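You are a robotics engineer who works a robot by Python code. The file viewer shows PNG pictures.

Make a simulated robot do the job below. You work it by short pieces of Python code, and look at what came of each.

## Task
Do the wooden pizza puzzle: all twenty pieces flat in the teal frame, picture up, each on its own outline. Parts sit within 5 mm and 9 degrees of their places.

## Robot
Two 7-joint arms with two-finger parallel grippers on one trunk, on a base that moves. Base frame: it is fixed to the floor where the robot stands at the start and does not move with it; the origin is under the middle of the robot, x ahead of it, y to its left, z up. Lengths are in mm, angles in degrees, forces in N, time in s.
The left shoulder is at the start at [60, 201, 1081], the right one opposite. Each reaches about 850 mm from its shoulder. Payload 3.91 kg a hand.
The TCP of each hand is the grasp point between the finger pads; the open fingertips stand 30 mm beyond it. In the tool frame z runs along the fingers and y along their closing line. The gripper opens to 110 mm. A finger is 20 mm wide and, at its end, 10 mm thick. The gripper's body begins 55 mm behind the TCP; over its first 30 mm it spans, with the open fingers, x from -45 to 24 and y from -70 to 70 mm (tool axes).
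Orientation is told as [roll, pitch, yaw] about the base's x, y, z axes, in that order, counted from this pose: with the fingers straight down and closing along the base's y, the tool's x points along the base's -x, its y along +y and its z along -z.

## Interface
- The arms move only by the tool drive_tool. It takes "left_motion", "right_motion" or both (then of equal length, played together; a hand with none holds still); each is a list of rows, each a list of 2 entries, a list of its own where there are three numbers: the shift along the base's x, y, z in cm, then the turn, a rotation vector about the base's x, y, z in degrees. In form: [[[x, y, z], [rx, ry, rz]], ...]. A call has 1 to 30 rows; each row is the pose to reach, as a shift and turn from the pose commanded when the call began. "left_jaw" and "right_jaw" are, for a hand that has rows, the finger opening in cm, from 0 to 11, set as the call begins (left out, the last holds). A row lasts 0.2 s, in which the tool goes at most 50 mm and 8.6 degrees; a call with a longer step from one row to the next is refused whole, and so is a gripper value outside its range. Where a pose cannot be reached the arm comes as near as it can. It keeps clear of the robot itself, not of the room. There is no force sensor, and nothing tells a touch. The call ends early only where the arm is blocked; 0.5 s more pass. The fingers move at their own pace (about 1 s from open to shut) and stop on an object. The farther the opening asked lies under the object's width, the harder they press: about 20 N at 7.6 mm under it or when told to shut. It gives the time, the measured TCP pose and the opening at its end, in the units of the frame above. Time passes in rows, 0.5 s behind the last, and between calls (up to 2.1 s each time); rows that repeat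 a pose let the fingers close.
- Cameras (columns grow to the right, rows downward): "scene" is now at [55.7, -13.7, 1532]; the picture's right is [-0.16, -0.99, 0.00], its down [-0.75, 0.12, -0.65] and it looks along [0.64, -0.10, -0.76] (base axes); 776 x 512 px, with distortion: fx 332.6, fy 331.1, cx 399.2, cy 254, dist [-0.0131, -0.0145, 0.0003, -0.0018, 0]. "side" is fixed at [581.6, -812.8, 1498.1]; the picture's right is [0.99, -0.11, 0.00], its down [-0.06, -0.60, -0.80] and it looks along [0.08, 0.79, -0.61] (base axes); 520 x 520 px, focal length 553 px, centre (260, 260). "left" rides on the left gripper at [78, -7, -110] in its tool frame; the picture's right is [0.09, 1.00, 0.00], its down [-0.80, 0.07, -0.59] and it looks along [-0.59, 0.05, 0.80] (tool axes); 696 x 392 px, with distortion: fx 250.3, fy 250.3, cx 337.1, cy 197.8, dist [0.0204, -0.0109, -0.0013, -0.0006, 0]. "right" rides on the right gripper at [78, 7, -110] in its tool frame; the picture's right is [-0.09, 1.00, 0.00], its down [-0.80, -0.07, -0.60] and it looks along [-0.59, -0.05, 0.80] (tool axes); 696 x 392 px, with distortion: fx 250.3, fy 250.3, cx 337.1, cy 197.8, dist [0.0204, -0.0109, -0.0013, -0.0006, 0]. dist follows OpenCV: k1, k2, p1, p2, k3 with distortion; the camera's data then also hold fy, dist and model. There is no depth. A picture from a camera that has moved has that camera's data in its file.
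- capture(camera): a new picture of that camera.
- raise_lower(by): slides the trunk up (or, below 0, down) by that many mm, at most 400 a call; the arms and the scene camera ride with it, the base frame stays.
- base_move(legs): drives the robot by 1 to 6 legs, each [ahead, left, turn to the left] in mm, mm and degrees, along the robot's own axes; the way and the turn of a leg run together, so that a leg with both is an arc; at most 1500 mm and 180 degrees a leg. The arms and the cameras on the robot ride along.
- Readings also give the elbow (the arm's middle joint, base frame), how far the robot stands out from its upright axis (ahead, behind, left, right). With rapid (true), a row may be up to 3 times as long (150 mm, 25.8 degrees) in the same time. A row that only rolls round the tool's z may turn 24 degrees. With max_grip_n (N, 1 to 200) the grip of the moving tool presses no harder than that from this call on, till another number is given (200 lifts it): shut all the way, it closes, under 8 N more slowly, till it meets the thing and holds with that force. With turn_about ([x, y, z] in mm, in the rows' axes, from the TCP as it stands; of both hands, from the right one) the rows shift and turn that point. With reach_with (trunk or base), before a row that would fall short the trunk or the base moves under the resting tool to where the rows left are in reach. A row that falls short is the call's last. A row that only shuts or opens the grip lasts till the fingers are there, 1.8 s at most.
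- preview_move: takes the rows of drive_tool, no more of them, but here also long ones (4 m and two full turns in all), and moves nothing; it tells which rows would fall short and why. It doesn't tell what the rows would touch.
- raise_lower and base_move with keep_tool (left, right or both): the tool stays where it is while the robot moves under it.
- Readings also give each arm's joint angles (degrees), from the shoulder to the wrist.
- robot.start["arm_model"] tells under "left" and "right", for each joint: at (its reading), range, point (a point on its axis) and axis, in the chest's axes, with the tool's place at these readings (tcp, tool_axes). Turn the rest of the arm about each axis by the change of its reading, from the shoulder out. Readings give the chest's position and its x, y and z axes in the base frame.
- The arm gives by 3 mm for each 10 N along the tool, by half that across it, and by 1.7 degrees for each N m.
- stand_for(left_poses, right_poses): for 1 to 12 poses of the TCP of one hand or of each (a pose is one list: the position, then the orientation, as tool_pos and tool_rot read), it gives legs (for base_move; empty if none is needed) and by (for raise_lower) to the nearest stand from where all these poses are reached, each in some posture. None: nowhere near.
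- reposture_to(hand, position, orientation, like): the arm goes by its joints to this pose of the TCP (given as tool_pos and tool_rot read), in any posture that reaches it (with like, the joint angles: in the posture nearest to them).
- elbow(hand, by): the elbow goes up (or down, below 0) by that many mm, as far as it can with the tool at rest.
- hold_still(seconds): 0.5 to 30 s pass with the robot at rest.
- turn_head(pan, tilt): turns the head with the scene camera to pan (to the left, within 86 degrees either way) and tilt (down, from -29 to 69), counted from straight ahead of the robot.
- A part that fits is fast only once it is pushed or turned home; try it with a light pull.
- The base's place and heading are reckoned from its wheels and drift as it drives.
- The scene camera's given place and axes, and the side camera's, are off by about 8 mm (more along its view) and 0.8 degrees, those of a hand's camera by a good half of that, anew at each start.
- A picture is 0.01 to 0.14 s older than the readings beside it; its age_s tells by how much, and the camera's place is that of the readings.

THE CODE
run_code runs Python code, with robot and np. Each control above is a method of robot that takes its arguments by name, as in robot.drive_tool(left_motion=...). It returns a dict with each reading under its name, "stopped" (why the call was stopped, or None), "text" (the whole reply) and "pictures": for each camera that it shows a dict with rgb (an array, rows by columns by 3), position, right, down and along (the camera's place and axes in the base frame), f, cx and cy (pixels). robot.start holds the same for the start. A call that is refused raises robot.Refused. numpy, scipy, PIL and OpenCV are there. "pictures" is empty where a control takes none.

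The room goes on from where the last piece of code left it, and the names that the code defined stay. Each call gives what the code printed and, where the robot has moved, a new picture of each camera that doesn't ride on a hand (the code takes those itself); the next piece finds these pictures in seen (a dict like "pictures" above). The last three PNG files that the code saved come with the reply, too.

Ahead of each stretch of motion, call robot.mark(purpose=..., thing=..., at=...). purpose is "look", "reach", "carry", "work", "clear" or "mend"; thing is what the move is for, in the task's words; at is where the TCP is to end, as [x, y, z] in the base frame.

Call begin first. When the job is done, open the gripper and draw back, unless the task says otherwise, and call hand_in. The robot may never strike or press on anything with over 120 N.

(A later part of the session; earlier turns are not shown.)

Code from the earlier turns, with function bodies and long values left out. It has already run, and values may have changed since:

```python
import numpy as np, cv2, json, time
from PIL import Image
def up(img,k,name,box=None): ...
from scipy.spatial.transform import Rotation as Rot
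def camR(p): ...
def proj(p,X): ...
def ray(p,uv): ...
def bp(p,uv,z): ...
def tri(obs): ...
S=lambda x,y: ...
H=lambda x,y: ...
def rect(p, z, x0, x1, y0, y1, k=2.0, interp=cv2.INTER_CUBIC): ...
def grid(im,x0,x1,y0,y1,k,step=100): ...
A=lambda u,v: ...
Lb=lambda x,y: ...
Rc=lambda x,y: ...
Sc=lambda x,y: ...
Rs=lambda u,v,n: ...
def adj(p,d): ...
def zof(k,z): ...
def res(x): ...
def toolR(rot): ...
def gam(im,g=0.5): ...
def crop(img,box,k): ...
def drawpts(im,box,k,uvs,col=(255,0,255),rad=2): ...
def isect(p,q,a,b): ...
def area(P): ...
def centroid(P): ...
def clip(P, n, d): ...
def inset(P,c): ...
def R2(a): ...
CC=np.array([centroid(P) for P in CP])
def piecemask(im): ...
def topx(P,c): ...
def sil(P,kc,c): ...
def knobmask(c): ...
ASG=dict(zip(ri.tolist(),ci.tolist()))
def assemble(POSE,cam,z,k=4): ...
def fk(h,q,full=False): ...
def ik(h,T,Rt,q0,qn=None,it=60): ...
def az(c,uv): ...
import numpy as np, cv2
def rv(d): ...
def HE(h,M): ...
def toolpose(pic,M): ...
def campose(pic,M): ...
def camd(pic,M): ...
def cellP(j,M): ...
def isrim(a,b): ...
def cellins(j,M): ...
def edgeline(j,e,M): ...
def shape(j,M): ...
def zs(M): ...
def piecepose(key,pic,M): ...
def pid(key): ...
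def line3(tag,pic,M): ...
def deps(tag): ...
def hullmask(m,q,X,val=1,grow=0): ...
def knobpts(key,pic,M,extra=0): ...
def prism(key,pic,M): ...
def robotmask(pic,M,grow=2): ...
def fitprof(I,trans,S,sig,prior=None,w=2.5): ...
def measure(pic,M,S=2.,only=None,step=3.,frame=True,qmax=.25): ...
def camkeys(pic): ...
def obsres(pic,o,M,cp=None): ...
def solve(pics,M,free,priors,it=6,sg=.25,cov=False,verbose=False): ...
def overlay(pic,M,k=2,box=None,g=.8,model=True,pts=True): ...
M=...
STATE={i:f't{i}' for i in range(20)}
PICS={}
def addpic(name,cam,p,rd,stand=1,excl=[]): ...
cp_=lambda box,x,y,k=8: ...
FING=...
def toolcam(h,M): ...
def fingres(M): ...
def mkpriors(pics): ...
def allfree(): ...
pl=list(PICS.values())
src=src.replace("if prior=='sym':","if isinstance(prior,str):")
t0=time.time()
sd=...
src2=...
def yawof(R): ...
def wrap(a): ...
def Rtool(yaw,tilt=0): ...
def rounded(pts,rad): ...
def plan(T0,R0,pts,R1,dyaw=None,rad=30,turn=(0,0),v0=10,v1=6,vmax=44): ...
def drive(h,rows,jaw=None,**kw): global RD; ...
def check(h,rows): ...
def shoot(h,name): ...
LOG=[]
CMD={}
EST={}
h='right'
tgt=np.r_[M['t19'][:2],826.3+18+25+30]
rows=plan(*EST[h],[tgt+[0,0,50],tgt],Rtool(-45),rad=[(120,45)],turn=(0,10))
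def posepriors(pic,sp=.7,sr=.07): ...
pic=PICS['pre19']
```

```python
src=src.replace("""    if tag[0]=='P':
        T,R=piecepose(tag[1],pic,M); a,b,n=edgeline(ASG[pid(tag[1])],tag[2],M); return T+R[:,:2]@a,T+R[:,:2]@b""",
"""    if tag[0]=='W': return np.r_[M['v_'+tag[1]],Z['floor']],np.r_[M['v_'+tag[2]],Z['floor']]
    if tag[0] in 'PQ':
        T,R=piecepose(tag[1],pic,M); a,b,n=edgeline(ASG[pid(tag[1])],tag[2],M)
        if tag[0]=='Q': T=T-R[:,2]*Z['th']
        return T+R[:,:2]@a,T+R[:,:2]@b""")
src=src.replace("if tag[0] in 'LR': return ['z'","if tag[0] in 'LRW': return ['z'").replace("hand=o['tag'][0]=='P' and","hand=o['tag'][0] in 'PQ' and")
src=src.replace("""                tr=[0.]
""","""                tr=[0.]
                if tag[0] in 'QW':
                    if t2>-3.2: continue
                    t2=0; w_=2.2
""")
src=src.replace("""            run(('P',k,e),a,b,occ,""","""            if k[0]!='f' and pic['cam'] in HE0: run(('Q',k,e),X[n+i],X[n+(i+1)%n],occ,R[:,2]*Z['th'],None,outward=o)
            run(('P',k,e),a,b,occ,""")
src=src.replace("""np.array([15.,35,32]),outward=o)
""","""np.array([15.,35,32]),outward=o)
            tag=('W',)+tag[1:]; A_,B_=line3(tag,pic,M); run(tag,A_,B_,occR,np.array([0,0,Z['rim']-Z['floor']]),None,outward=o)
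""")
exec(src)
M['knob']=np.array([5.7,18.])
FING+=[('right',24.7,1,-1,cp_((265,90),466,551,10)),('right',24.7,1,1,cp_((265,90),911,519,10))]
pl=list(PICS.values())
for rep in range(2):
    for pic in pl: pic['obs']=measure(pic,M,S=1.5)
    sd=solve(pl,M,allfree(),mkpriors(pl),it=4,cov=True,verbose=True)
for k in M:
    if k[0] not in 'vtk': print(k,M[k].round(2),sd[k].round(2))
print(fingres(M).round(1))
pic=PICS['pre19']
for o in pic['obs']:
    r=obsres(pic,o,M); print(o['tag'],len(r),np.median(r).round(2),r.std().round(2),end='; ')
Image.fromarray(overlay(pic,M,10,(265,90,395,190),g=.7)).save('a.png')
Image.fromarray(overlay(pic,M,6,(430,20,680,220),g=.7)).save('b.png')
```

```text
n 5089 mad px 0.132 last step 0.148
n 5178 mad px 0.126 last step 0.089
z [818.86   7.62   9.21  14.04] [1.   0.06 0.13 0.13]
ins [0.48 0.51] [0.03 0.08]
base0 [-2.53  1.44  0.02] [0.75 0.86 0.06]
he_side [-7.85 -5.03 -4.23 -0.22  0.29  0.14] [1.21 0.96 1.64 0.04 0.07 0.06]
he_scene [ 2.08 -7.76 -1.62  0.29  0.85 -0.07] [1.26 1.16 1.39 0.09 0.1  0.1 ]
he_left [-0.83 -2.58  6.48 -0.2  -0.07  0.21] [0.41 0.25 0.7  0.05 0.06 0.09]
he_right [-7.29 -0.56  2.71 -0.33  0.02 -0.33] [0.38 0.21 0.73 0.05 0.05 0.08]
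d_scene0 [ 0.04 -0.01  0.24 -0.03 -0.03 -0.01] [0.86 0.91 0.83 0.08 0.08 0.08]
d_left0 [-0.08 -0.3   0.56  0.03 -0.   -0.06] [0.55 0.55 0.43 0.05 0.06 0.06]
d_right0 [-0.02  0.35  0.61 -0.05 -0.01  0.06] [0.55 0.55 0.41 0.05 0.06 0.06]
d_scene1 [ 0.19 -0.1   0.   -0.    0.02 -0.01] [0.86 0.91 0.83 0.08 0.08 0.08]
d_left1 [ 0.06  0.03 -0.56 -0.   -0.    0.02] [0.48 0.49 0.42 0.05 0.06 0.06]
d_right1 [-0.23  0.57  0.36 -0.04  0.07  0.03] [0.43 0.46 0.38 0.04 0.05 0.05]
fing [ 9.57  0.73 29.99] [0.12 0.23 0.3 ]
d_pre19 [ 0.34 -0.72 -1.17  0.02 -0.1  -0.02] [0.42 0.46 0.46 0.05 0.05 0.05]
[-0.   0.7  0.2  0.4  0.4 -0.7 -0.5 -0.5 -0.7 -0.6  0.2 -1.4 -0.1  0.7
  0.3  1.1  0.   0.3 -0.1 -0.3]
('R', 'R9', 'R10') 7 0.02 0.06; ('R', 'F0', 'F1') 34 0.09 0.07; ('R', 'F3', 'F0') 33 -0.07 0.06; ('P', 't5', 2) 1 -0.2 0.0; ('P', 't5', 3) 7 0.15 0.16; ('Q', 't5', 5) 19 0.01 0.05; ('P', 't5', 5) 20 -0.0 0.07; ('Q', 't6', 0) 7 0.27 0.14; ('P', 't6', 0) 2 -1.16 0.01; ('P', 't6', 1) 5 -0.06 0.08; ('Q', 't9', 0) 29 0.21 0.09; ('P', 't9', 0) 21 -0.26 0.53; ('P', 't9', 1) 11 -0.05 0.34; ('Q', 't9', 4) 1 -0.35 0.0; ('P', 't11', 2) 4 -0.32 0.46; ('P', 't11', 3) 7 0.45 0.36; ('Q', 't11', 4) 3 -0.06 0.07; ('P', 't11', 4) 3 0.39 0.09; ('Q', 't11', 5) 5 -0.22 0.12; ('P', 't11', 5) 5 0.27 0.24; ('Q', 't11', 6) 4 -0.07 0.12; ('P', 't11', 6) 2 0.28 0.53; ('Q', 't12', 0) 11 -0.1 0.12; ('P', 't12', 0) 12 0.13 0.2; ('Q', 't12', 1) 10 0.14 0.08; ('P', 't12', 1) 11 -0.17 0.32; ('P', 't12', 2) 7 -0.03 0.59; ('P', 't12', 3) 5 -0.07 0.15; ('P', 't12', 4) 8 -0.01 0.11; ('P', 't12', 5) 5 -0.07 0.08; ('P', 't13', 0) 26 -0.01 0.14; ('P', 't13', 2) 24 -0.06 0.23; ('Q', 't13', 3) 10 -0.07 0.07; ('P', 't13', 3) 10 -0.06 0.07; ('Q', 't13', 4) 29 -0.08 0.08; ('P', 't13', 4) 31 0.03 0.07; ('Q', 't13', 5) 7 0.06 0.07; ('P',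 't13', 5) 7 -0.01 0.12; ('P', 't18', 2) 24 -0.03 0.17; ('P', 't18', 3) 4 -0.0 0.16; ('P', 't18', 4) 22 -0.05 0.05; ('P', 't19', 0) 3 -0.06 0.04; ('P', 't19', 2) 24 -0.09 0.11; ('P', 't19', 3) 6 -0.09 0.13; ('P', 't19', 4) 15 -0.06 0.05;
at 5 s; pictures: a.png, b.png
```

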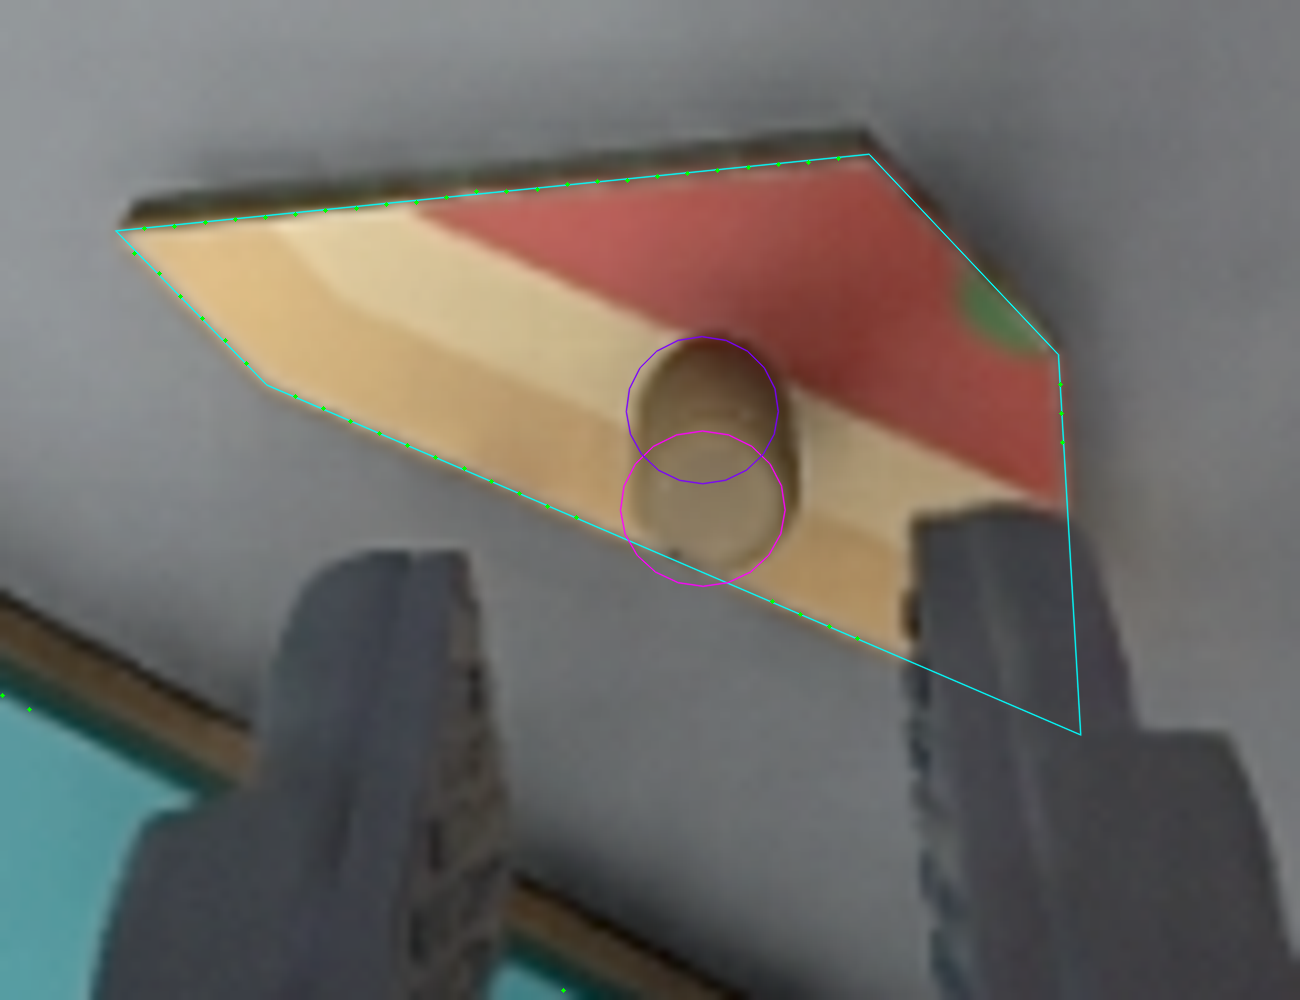

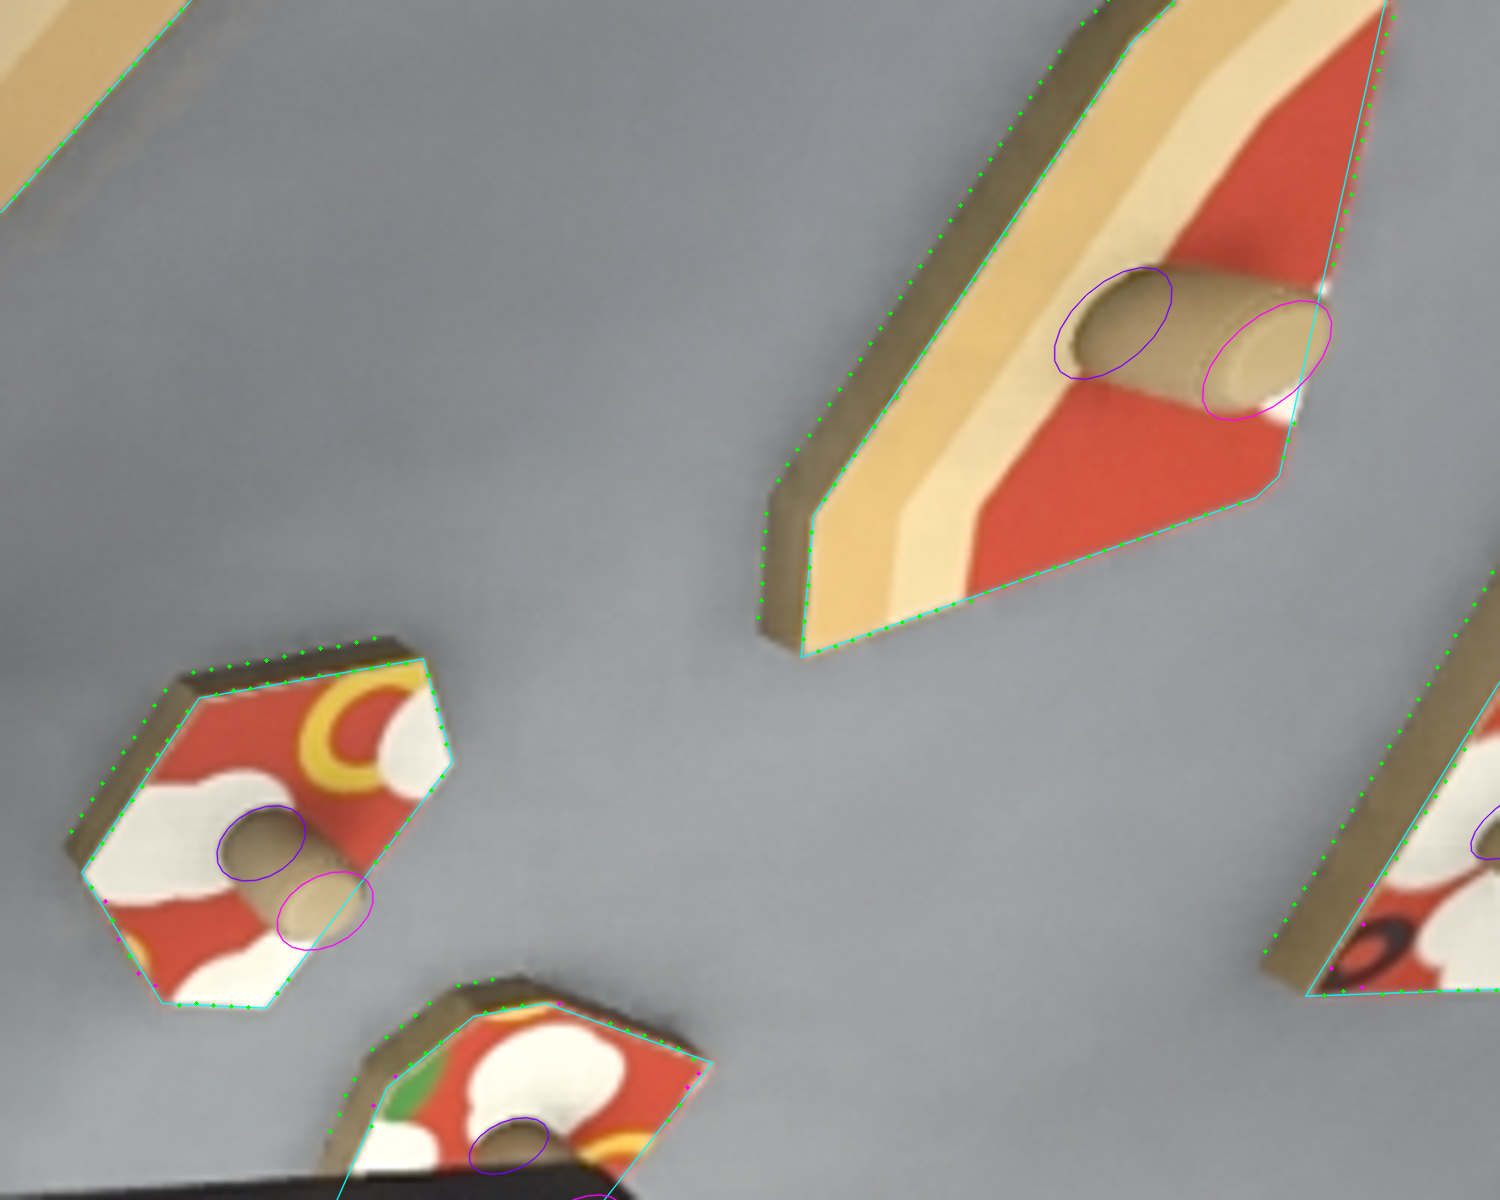

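```python
def setknobs():
    for i in range(20): M[f'k{i}']=centroid(shape(ASG[i],M)[0])
setknobs(); M['knob']=np.array([5.7,16.5])
print({i:M[f'k{i}'].round(1).tolist() for i in range(20)})
pic=PICS['pre19']
Image.fromarray(np.hstack([overlay(pic,M,12,(310,110,360,160),g=.7,pts=False),overlay(pic,M,12,(605,50,655,100),g=.7,pts=False)])).save('a.png')
Image.fromarray(np.vstack([overlay(PICS['left1'],M,4,(200,0,550,230),pts=False)])).save('b.png')
T,R=toolpose(pic,M); print(T,Rot.from_matrix(R@np.diag([-1,1,-1.])).as_euler('xyz',degrees=True))
```

```text
{0: [0.9, 1.5], 1: [0.5, 0.1], 2: [0.9, -0.5], 3: [-0.5, -0.1], 4: [-0.2, -0.3], 5: [-0.1, -0.1], 6: [-0.8, 0.1], 7: [-0.1, -1.0], 8: [-0.4, 0.1], 9: [-0.4, 1.1], 10: [-1.0, 1.1], 11: [0.1, -0.5], 12: [0.1, 0.6], 13: [0.8, -0.8], 14: [0.5, -0.4], 15: [-0.1, 0.3], 16: [0.9, 0.8], 17: [1.0, 0.9], 18: [-0.1, 1.5], 19: [-1.0, 0.5]}
[548.53526152 -90.02136565 900.44355352] [ 2.12296498e-01  1.42065745e-02 -4.51093662e+01]
at 5 s; pictures: a.png, b.png
```

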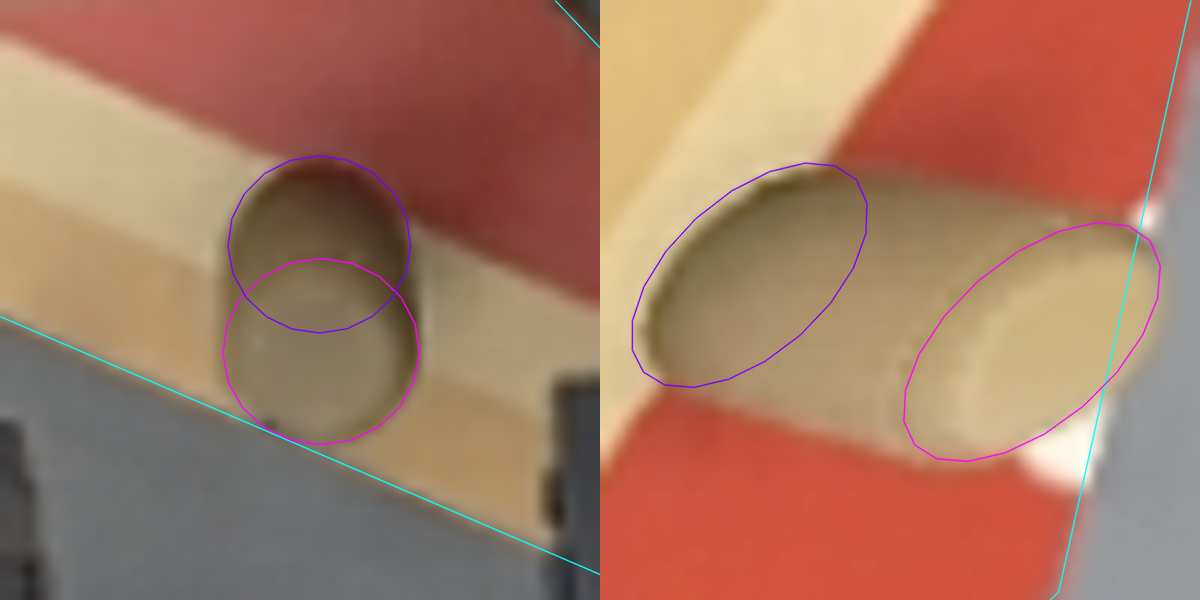

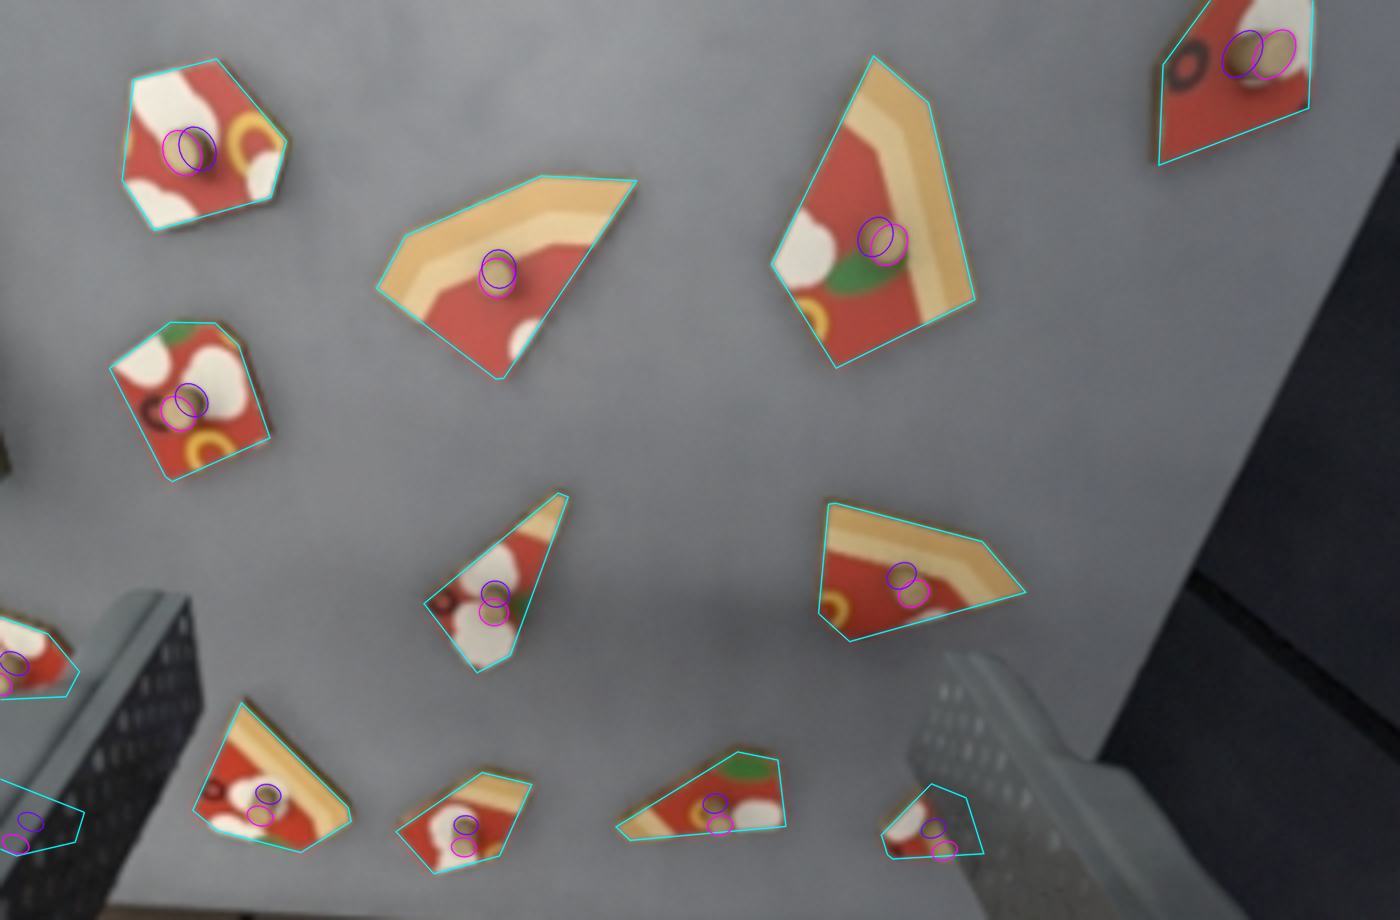

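```python
M['knob']=np.array([5.9,17.])
def knobxy(i): p=M[f't{i}']; return p[:2]+R2(p[2])@M[f'k{i}']
def ztop(): return M['z'][0]+M['z'][1]
def locate(pic,free=[],Ss=(5,2.5,1.5),extra=[],verbose=False,**kw):
    for S_ in Ss:
        pic['obs']=measure(pic,M,S=S_,**kw); sd=solve([pic],M,['d_'+pic['name']]+free,posepriors(pic,1.2,.12)+extra,it=5,cov=True)
    r=np.concatenate([obsres(pic,o,M) for o in pic['obs']]); print(f"  {pic['name']}: n {len(r)} mad {1.48*np.median(np.abs(r)):.3f} d {M['d_'+pic['name']].round(2)} sd {sd['d_'+pic['name']].round(2)}  vis-est {(toolpose(pic,M)[0]-pic['est'][0]).round(2)} {Rot.from_matrix(toolpose(pic,M)[1]@pic['est'][1].T).as_rotvec(degrees=True).round(2)}")
    EST[pic['cam']]=toolpose(pic,M); return sd
h='right'; EST[h]=toolpose(PICS['pre19'],M)
tgt=np.r_[knobxy(19),ztop()+33.5]
rows=plan(*EST[h],[np.r_[tgt[:2],tgt[2]+22],tgt],Rtool(-45),rad=12,turn=(0,15),v0=8,v1=4); print(rows)
robot.mark(purpose='reach',thing='puzzle piece (narrow crust piece)',at=tgt.round().tolist())
drive(h,rows)
pic=shoot(h,'at19'); locate(pic)
T,R=EST[h]; print('knob in tool',(np.r_[knobxy(19),ztop()]-T)@R)
Image.fromarray(overlay(pic,M,8,(255,100,415,220),g=.7)).save('a.png')
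```

```text
[[[0.0533, 0.0748, -1.464], [-0.093, 0.082, 0.064]], [[0.0743, 0.1043, -3.215], [-0.16, 0.14, 0.109]], [[0.0743, 0.1043, -4.0467], [-0.16, 0.14, 0.109]]]
  right 3 rows t=5.8 pos [548.2, -89.2, 860.5] rot [-0.4, 0.1, -44.7] w 24.7 read-cmd [-1.6  0.2  1.7] elbow [500.0, -203.5, 1351.9] q [-38.6, 46.2, -7.5, 124.6, -29.6, 23.5, 111.6] chest z 1081.1
  at19: n 379 mad 0.129 d [ 0.15  0.09 -0.7   0.07  0.03 -0.  ] sd [0.05 0.05 0.07 0.04 0.02 0.02]  vis-est [-0.85 -0.52 -0.02] [-0.13  0.3   0.24]
knob in tool [-0.30901665  1.14697281 33.47369466]
at 6 s; pictures: scene, side, a.png
```

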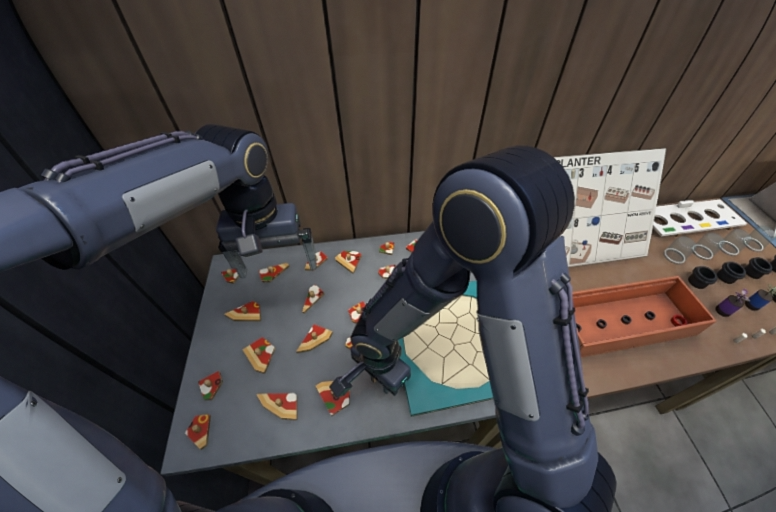

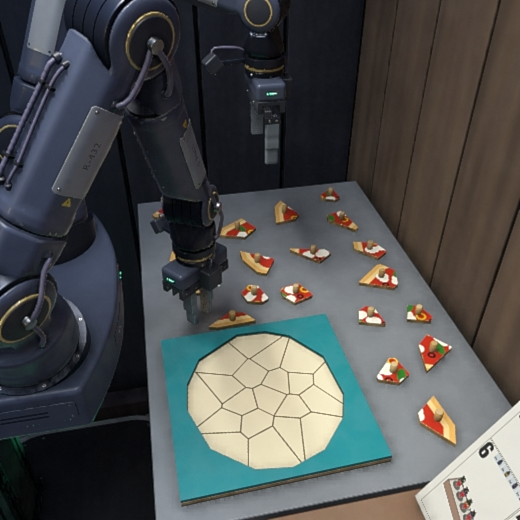

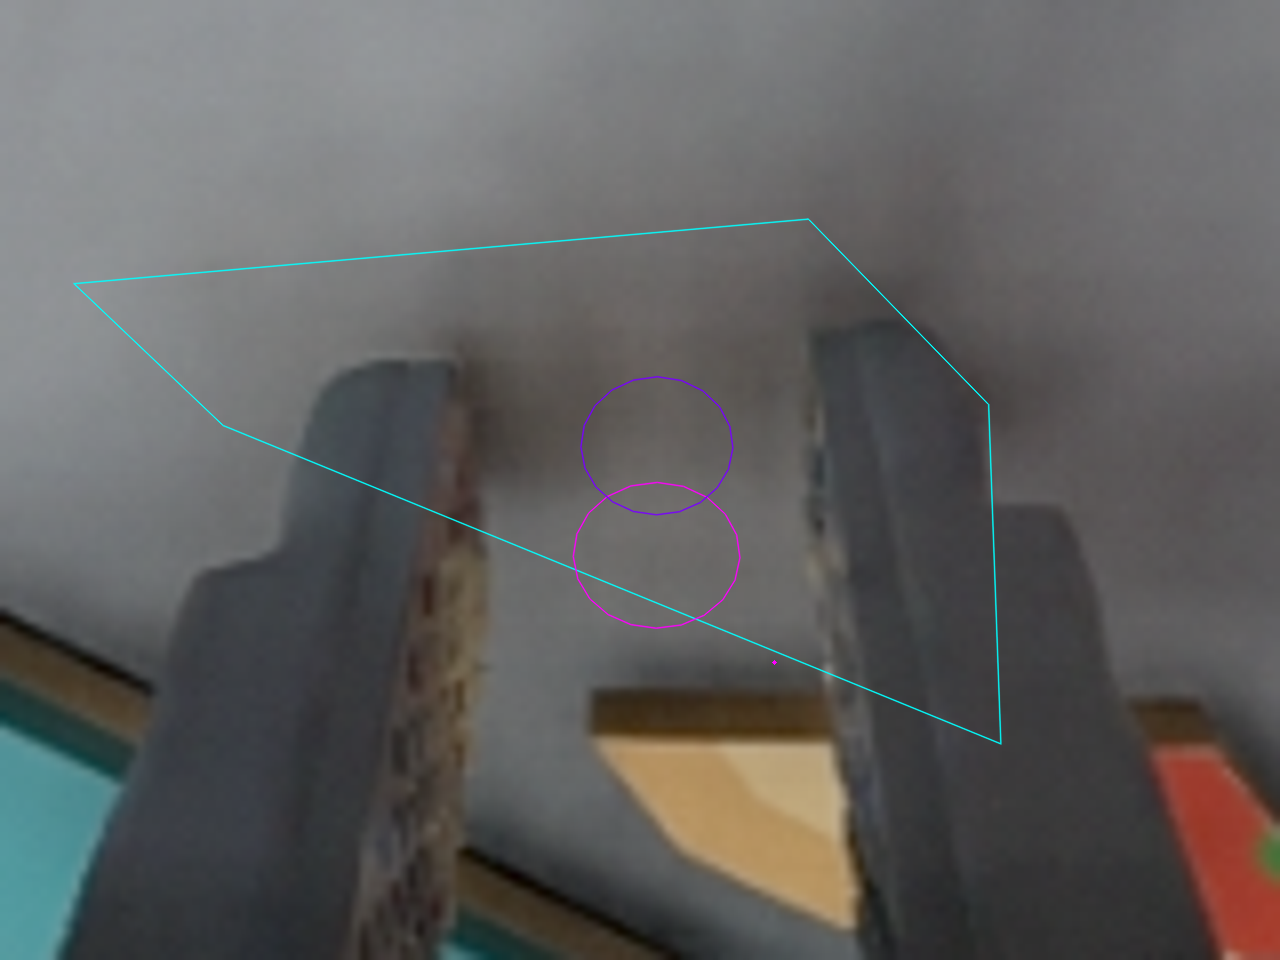

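```python
sp=robot.capture(camera='side')['pictures']['side']
old=M['t19'].copy()
M['t19_b']=np.r_[bp(camd(PICS['side0'],M),np.array([232.,319.5]),ztop())[:2],old[2]-6]; STATE[19]='t19_b'
ARMX=[[(0,0),(300,0),(295,170),(228,215),(228,275),(214,310),(200,327),(184,325),(160,280),(140,220),(130,420),(0,440)]]
ps=addpic('side2','side',sp,RD,1,ARMX)
pic=PICS['at19']; pic['keys']=list(STATE.values())
for S_ in (6,4,2,1.5):
    for p_ in (ps,pic): p_['obs']=measure(p_,M,S=S_,only=['t19_b'] if S_>2 else None,frame=S_<=2)
    solve([ps,pic],M,['t19_b'],[],it=5,verbose=True)
print(old,M['t19_b'])
Image.fromarray(overlay(ps,M,4,(130,170,490,520),pts=False)).save('a.png'); Image.fromarray(overlay(pic,M,2)).save('b.png')
```

```text
n 48 mad px 4.029 last step 0.045
n 50 mad px 0.281 last step 0.002
n 1262 mad px 0.143 last step 0.007
n 1266 mad px 0.143 last step 0.001
[548.81096763 -90.0267339  -85.91012773] [ 604.98588978 -101.59896573  -92.41202867]
at 6 s; pictures: a.png, b.png
```

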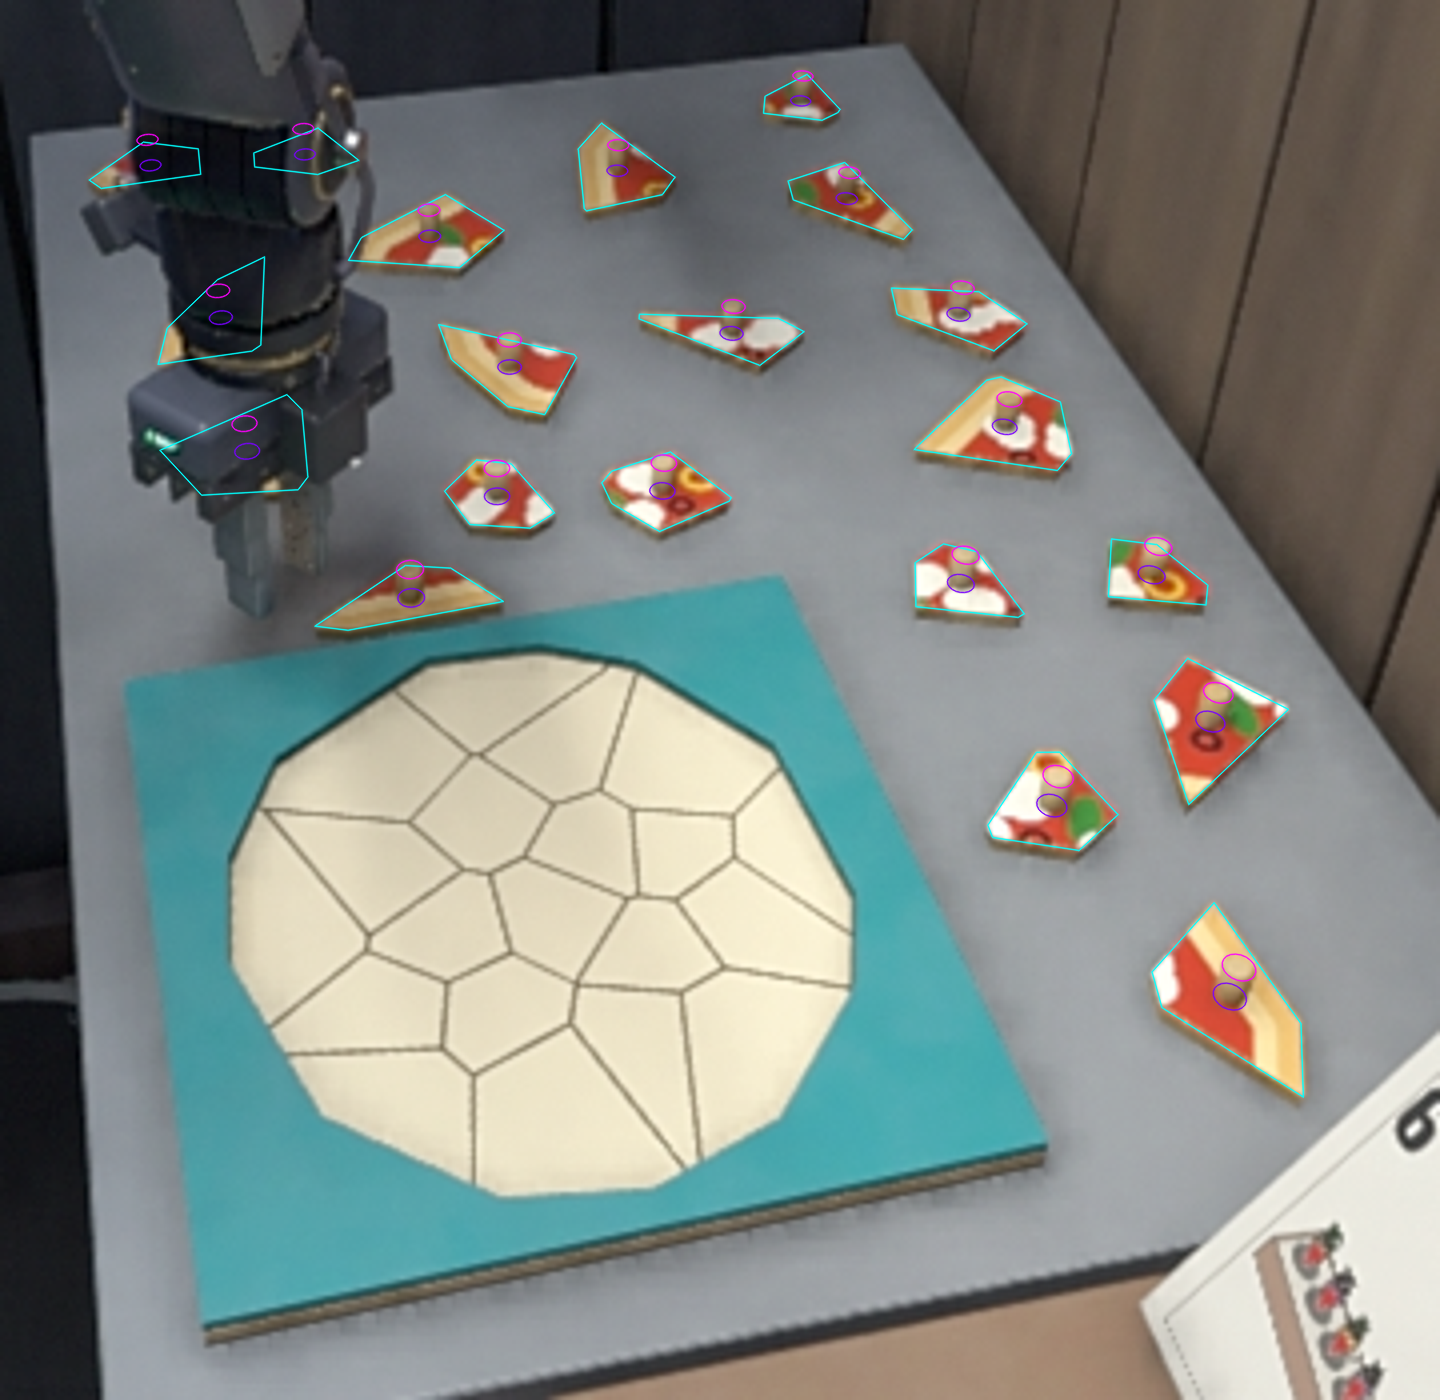

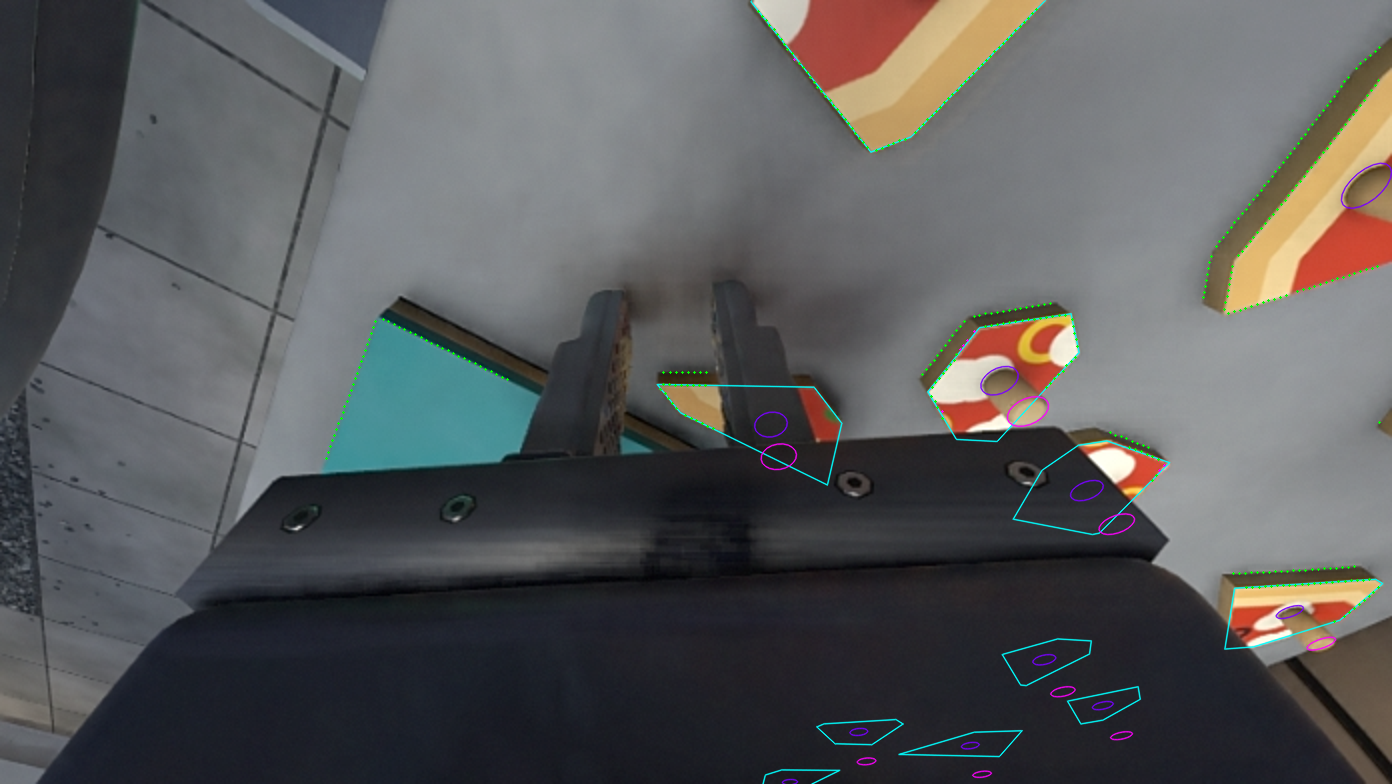

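```python
def knobxy(i): p=M[STATE[i]]; return p[:2]+R2(p[2])@M[f'k{i}']
h='right'; T0,R0=EST[h]; tgt=np.r_[knobxy(19),ztop()+18+30+10]
rows=plan(T0,R0,[np.r_[T0[:2],tgt[2]+6],tgt],Rtool(-45),rad=[(14,25)],turn=(10,0)); print(len(rows))
robot.mark(purpose='mend',thing='puzzle piece (narrow crust piece) that shifted',at=np.r_[tgt[:2],ztop()+33.5].round().tolist())
drive(h,rows)
pic=shoot(h,'pre19b'); locate(pic,[STATE[19]],extra=[([STATE[19]],lambda M,v=M[STATE[19]].copy():(M[STATE[19]]-v)/3)])
print(M[STATE[19]])
Image.fromarray(overlay(pic,M,2)).save('a.png')
```

```text
5
  right 5 rows t=7.4 pos [605.6, -99.4, 885.4] rot [0.1, -0.3, -45.2] w 24.7 read-cmd [-1.3  1.1  2. ] elbow [510.9, -238.2, 1353.0] q [-30.3, 42.8, -4.7, 116.9, -28.6, 32.6, 102.8] chest z 1081.1
  pre19b: n 654 mad 0.248 d [-0.2  -0.02 -0.92 -0.03  0.02 -0.06] sd [0.04 0.06 0.04 0.03 0.02 0.01]  vis-est [-0.56  0.84  0.06] [-0.15 -0.18 -0.28]
[ 604.8491892  -101.66297458  -92.31660025]
at 7 s; pictures: scene, side, a.png
```

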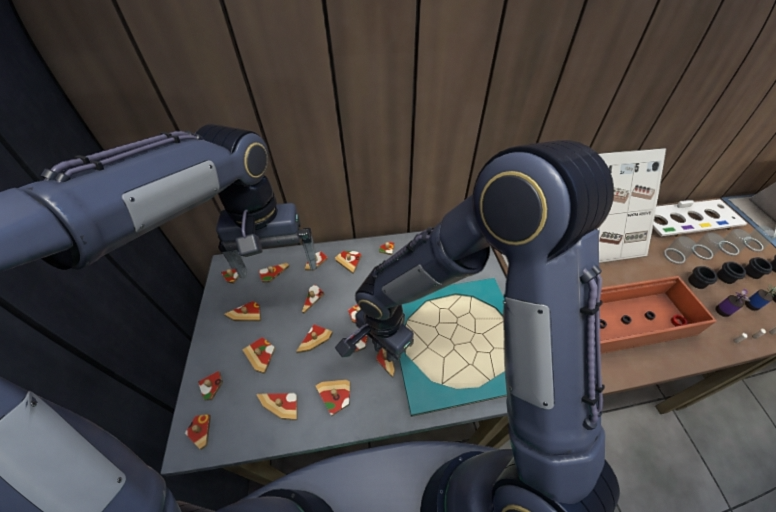

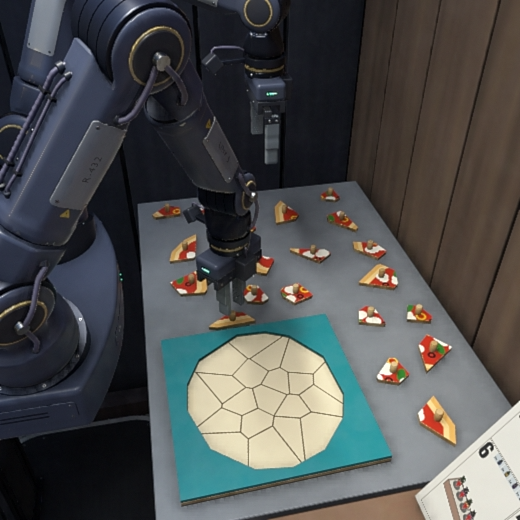

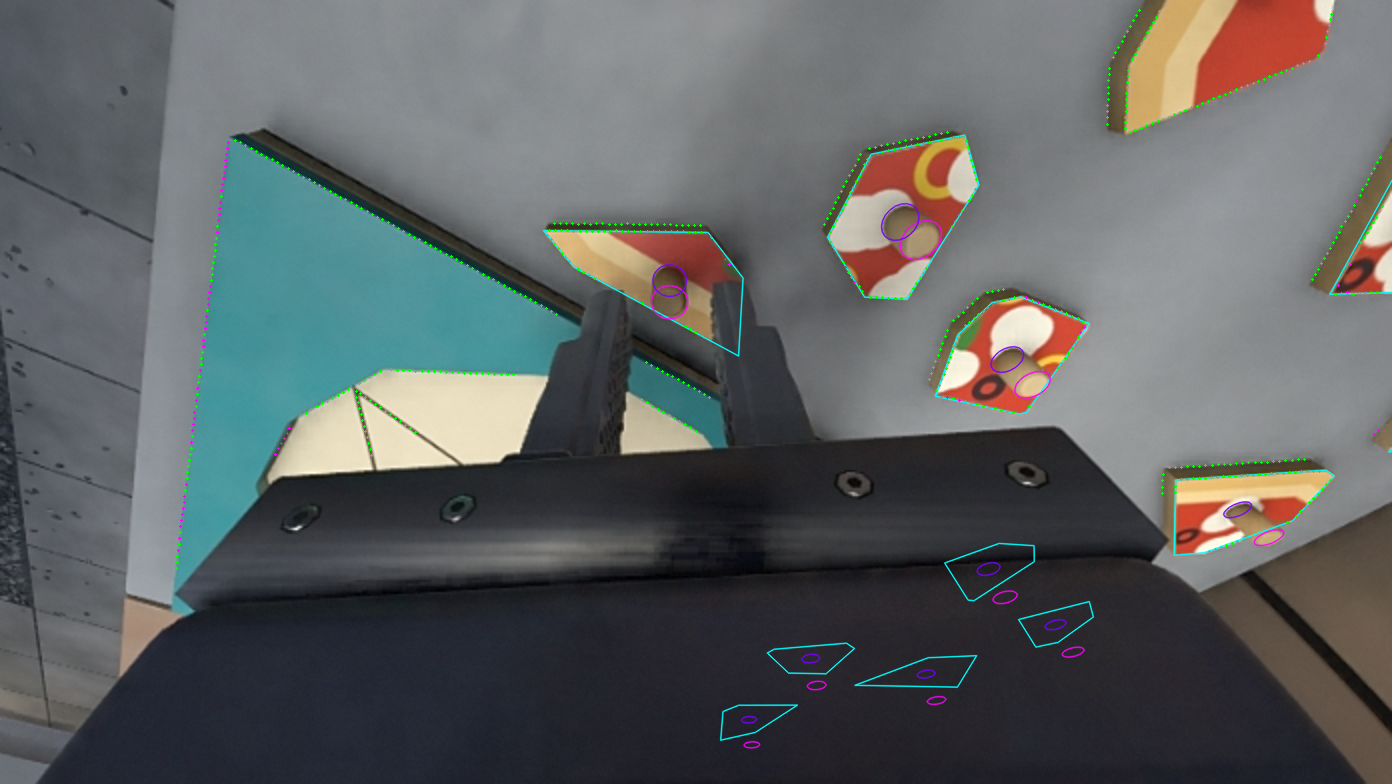

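```python
h='right'; tgt=np.r_[knobxy(19),ztop()+33.5]
rows=plan(*EST[h],[np.r_[tgt[:2],tgt[2]+16],tgt],Rtool(-45),rad=8,turn=(0,12),v0=5,v1=3,vmax=14); print(len(rows))
robot.mark(purpose='reach',thing='puzzle piece (narrow crust piece)',at=tgt.round().tolist())
drive(h,rows)
pic=shoot(h,'at19b'); locate(pic)
T,R=EST[h]; print('knob in tool',(np.r_[knobxy(19),ztop()]-T)@R)
n=sum(len(o['x']) for o in pic['obs'] if o['tag'][1]==STATE[19]); print(n)
Image.fromarray(overlay(pic,M,8,(255,100,415,220),g=.7)).save('a.png')
if n>25:
    drive(h,[[[0,0,0],[0,0,0]]],jaw=3)
    pic=shoot(h,'grip19'); locate(pic)
    Image.fromarray(overlay(pic,M,8,(255,100,415,220),g=.7)).save('b.png')
```

```text
3
  right 3 rows t=8.4 pos [606.1, -100.2, 858.1] rot [0.0, -0.3, -44.6] w 24.7 read-cmd [-1.3  1.2 -0.7] elbow [524.0, -227.3, 1341.4] q [-30.2, 46.9, -6.3, 116.8, -29.9, 28.4, 103.3] chest z 1081.1
  at19b: n 608 mad 0.221 d [-1.33 -0.27 -0.54  0.05  0.09 -0.08] sd [0.04 0.04 0.03 0.03 0.01 0.01]  vis-est [ 0.02 -0.   -0.86] [-0.14 -0.09  0.24]
knob in tool [1.07763499e-01 9.12229484e-03 3.26391080e+01]
73
  right 1 rows t=9.2 pos [606.3, -101.1, 860.1] rot [0.3, 0.2, -44.7] w 10.6 read-cmd [-1.1  0.3  1.3] elbow [526.2, -225.3, 1343.6] q [-29.8, 46.7, -6.2, 117.1, -29.8, 28.0, 103.0] chest z 1081.1
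  grip19: n 619 mad 0.225 d [-0.36  0.53 -0.83 -0.02  0.03 -0.02] sd [0.04 0.04 0.03 0.03 0.01 0.01]  vis-est [-0.21 -0.46  0.62] [ 0.42 -0.01 -0.01]
at 9 s; pictures: scene, side, a.png, b.png
```

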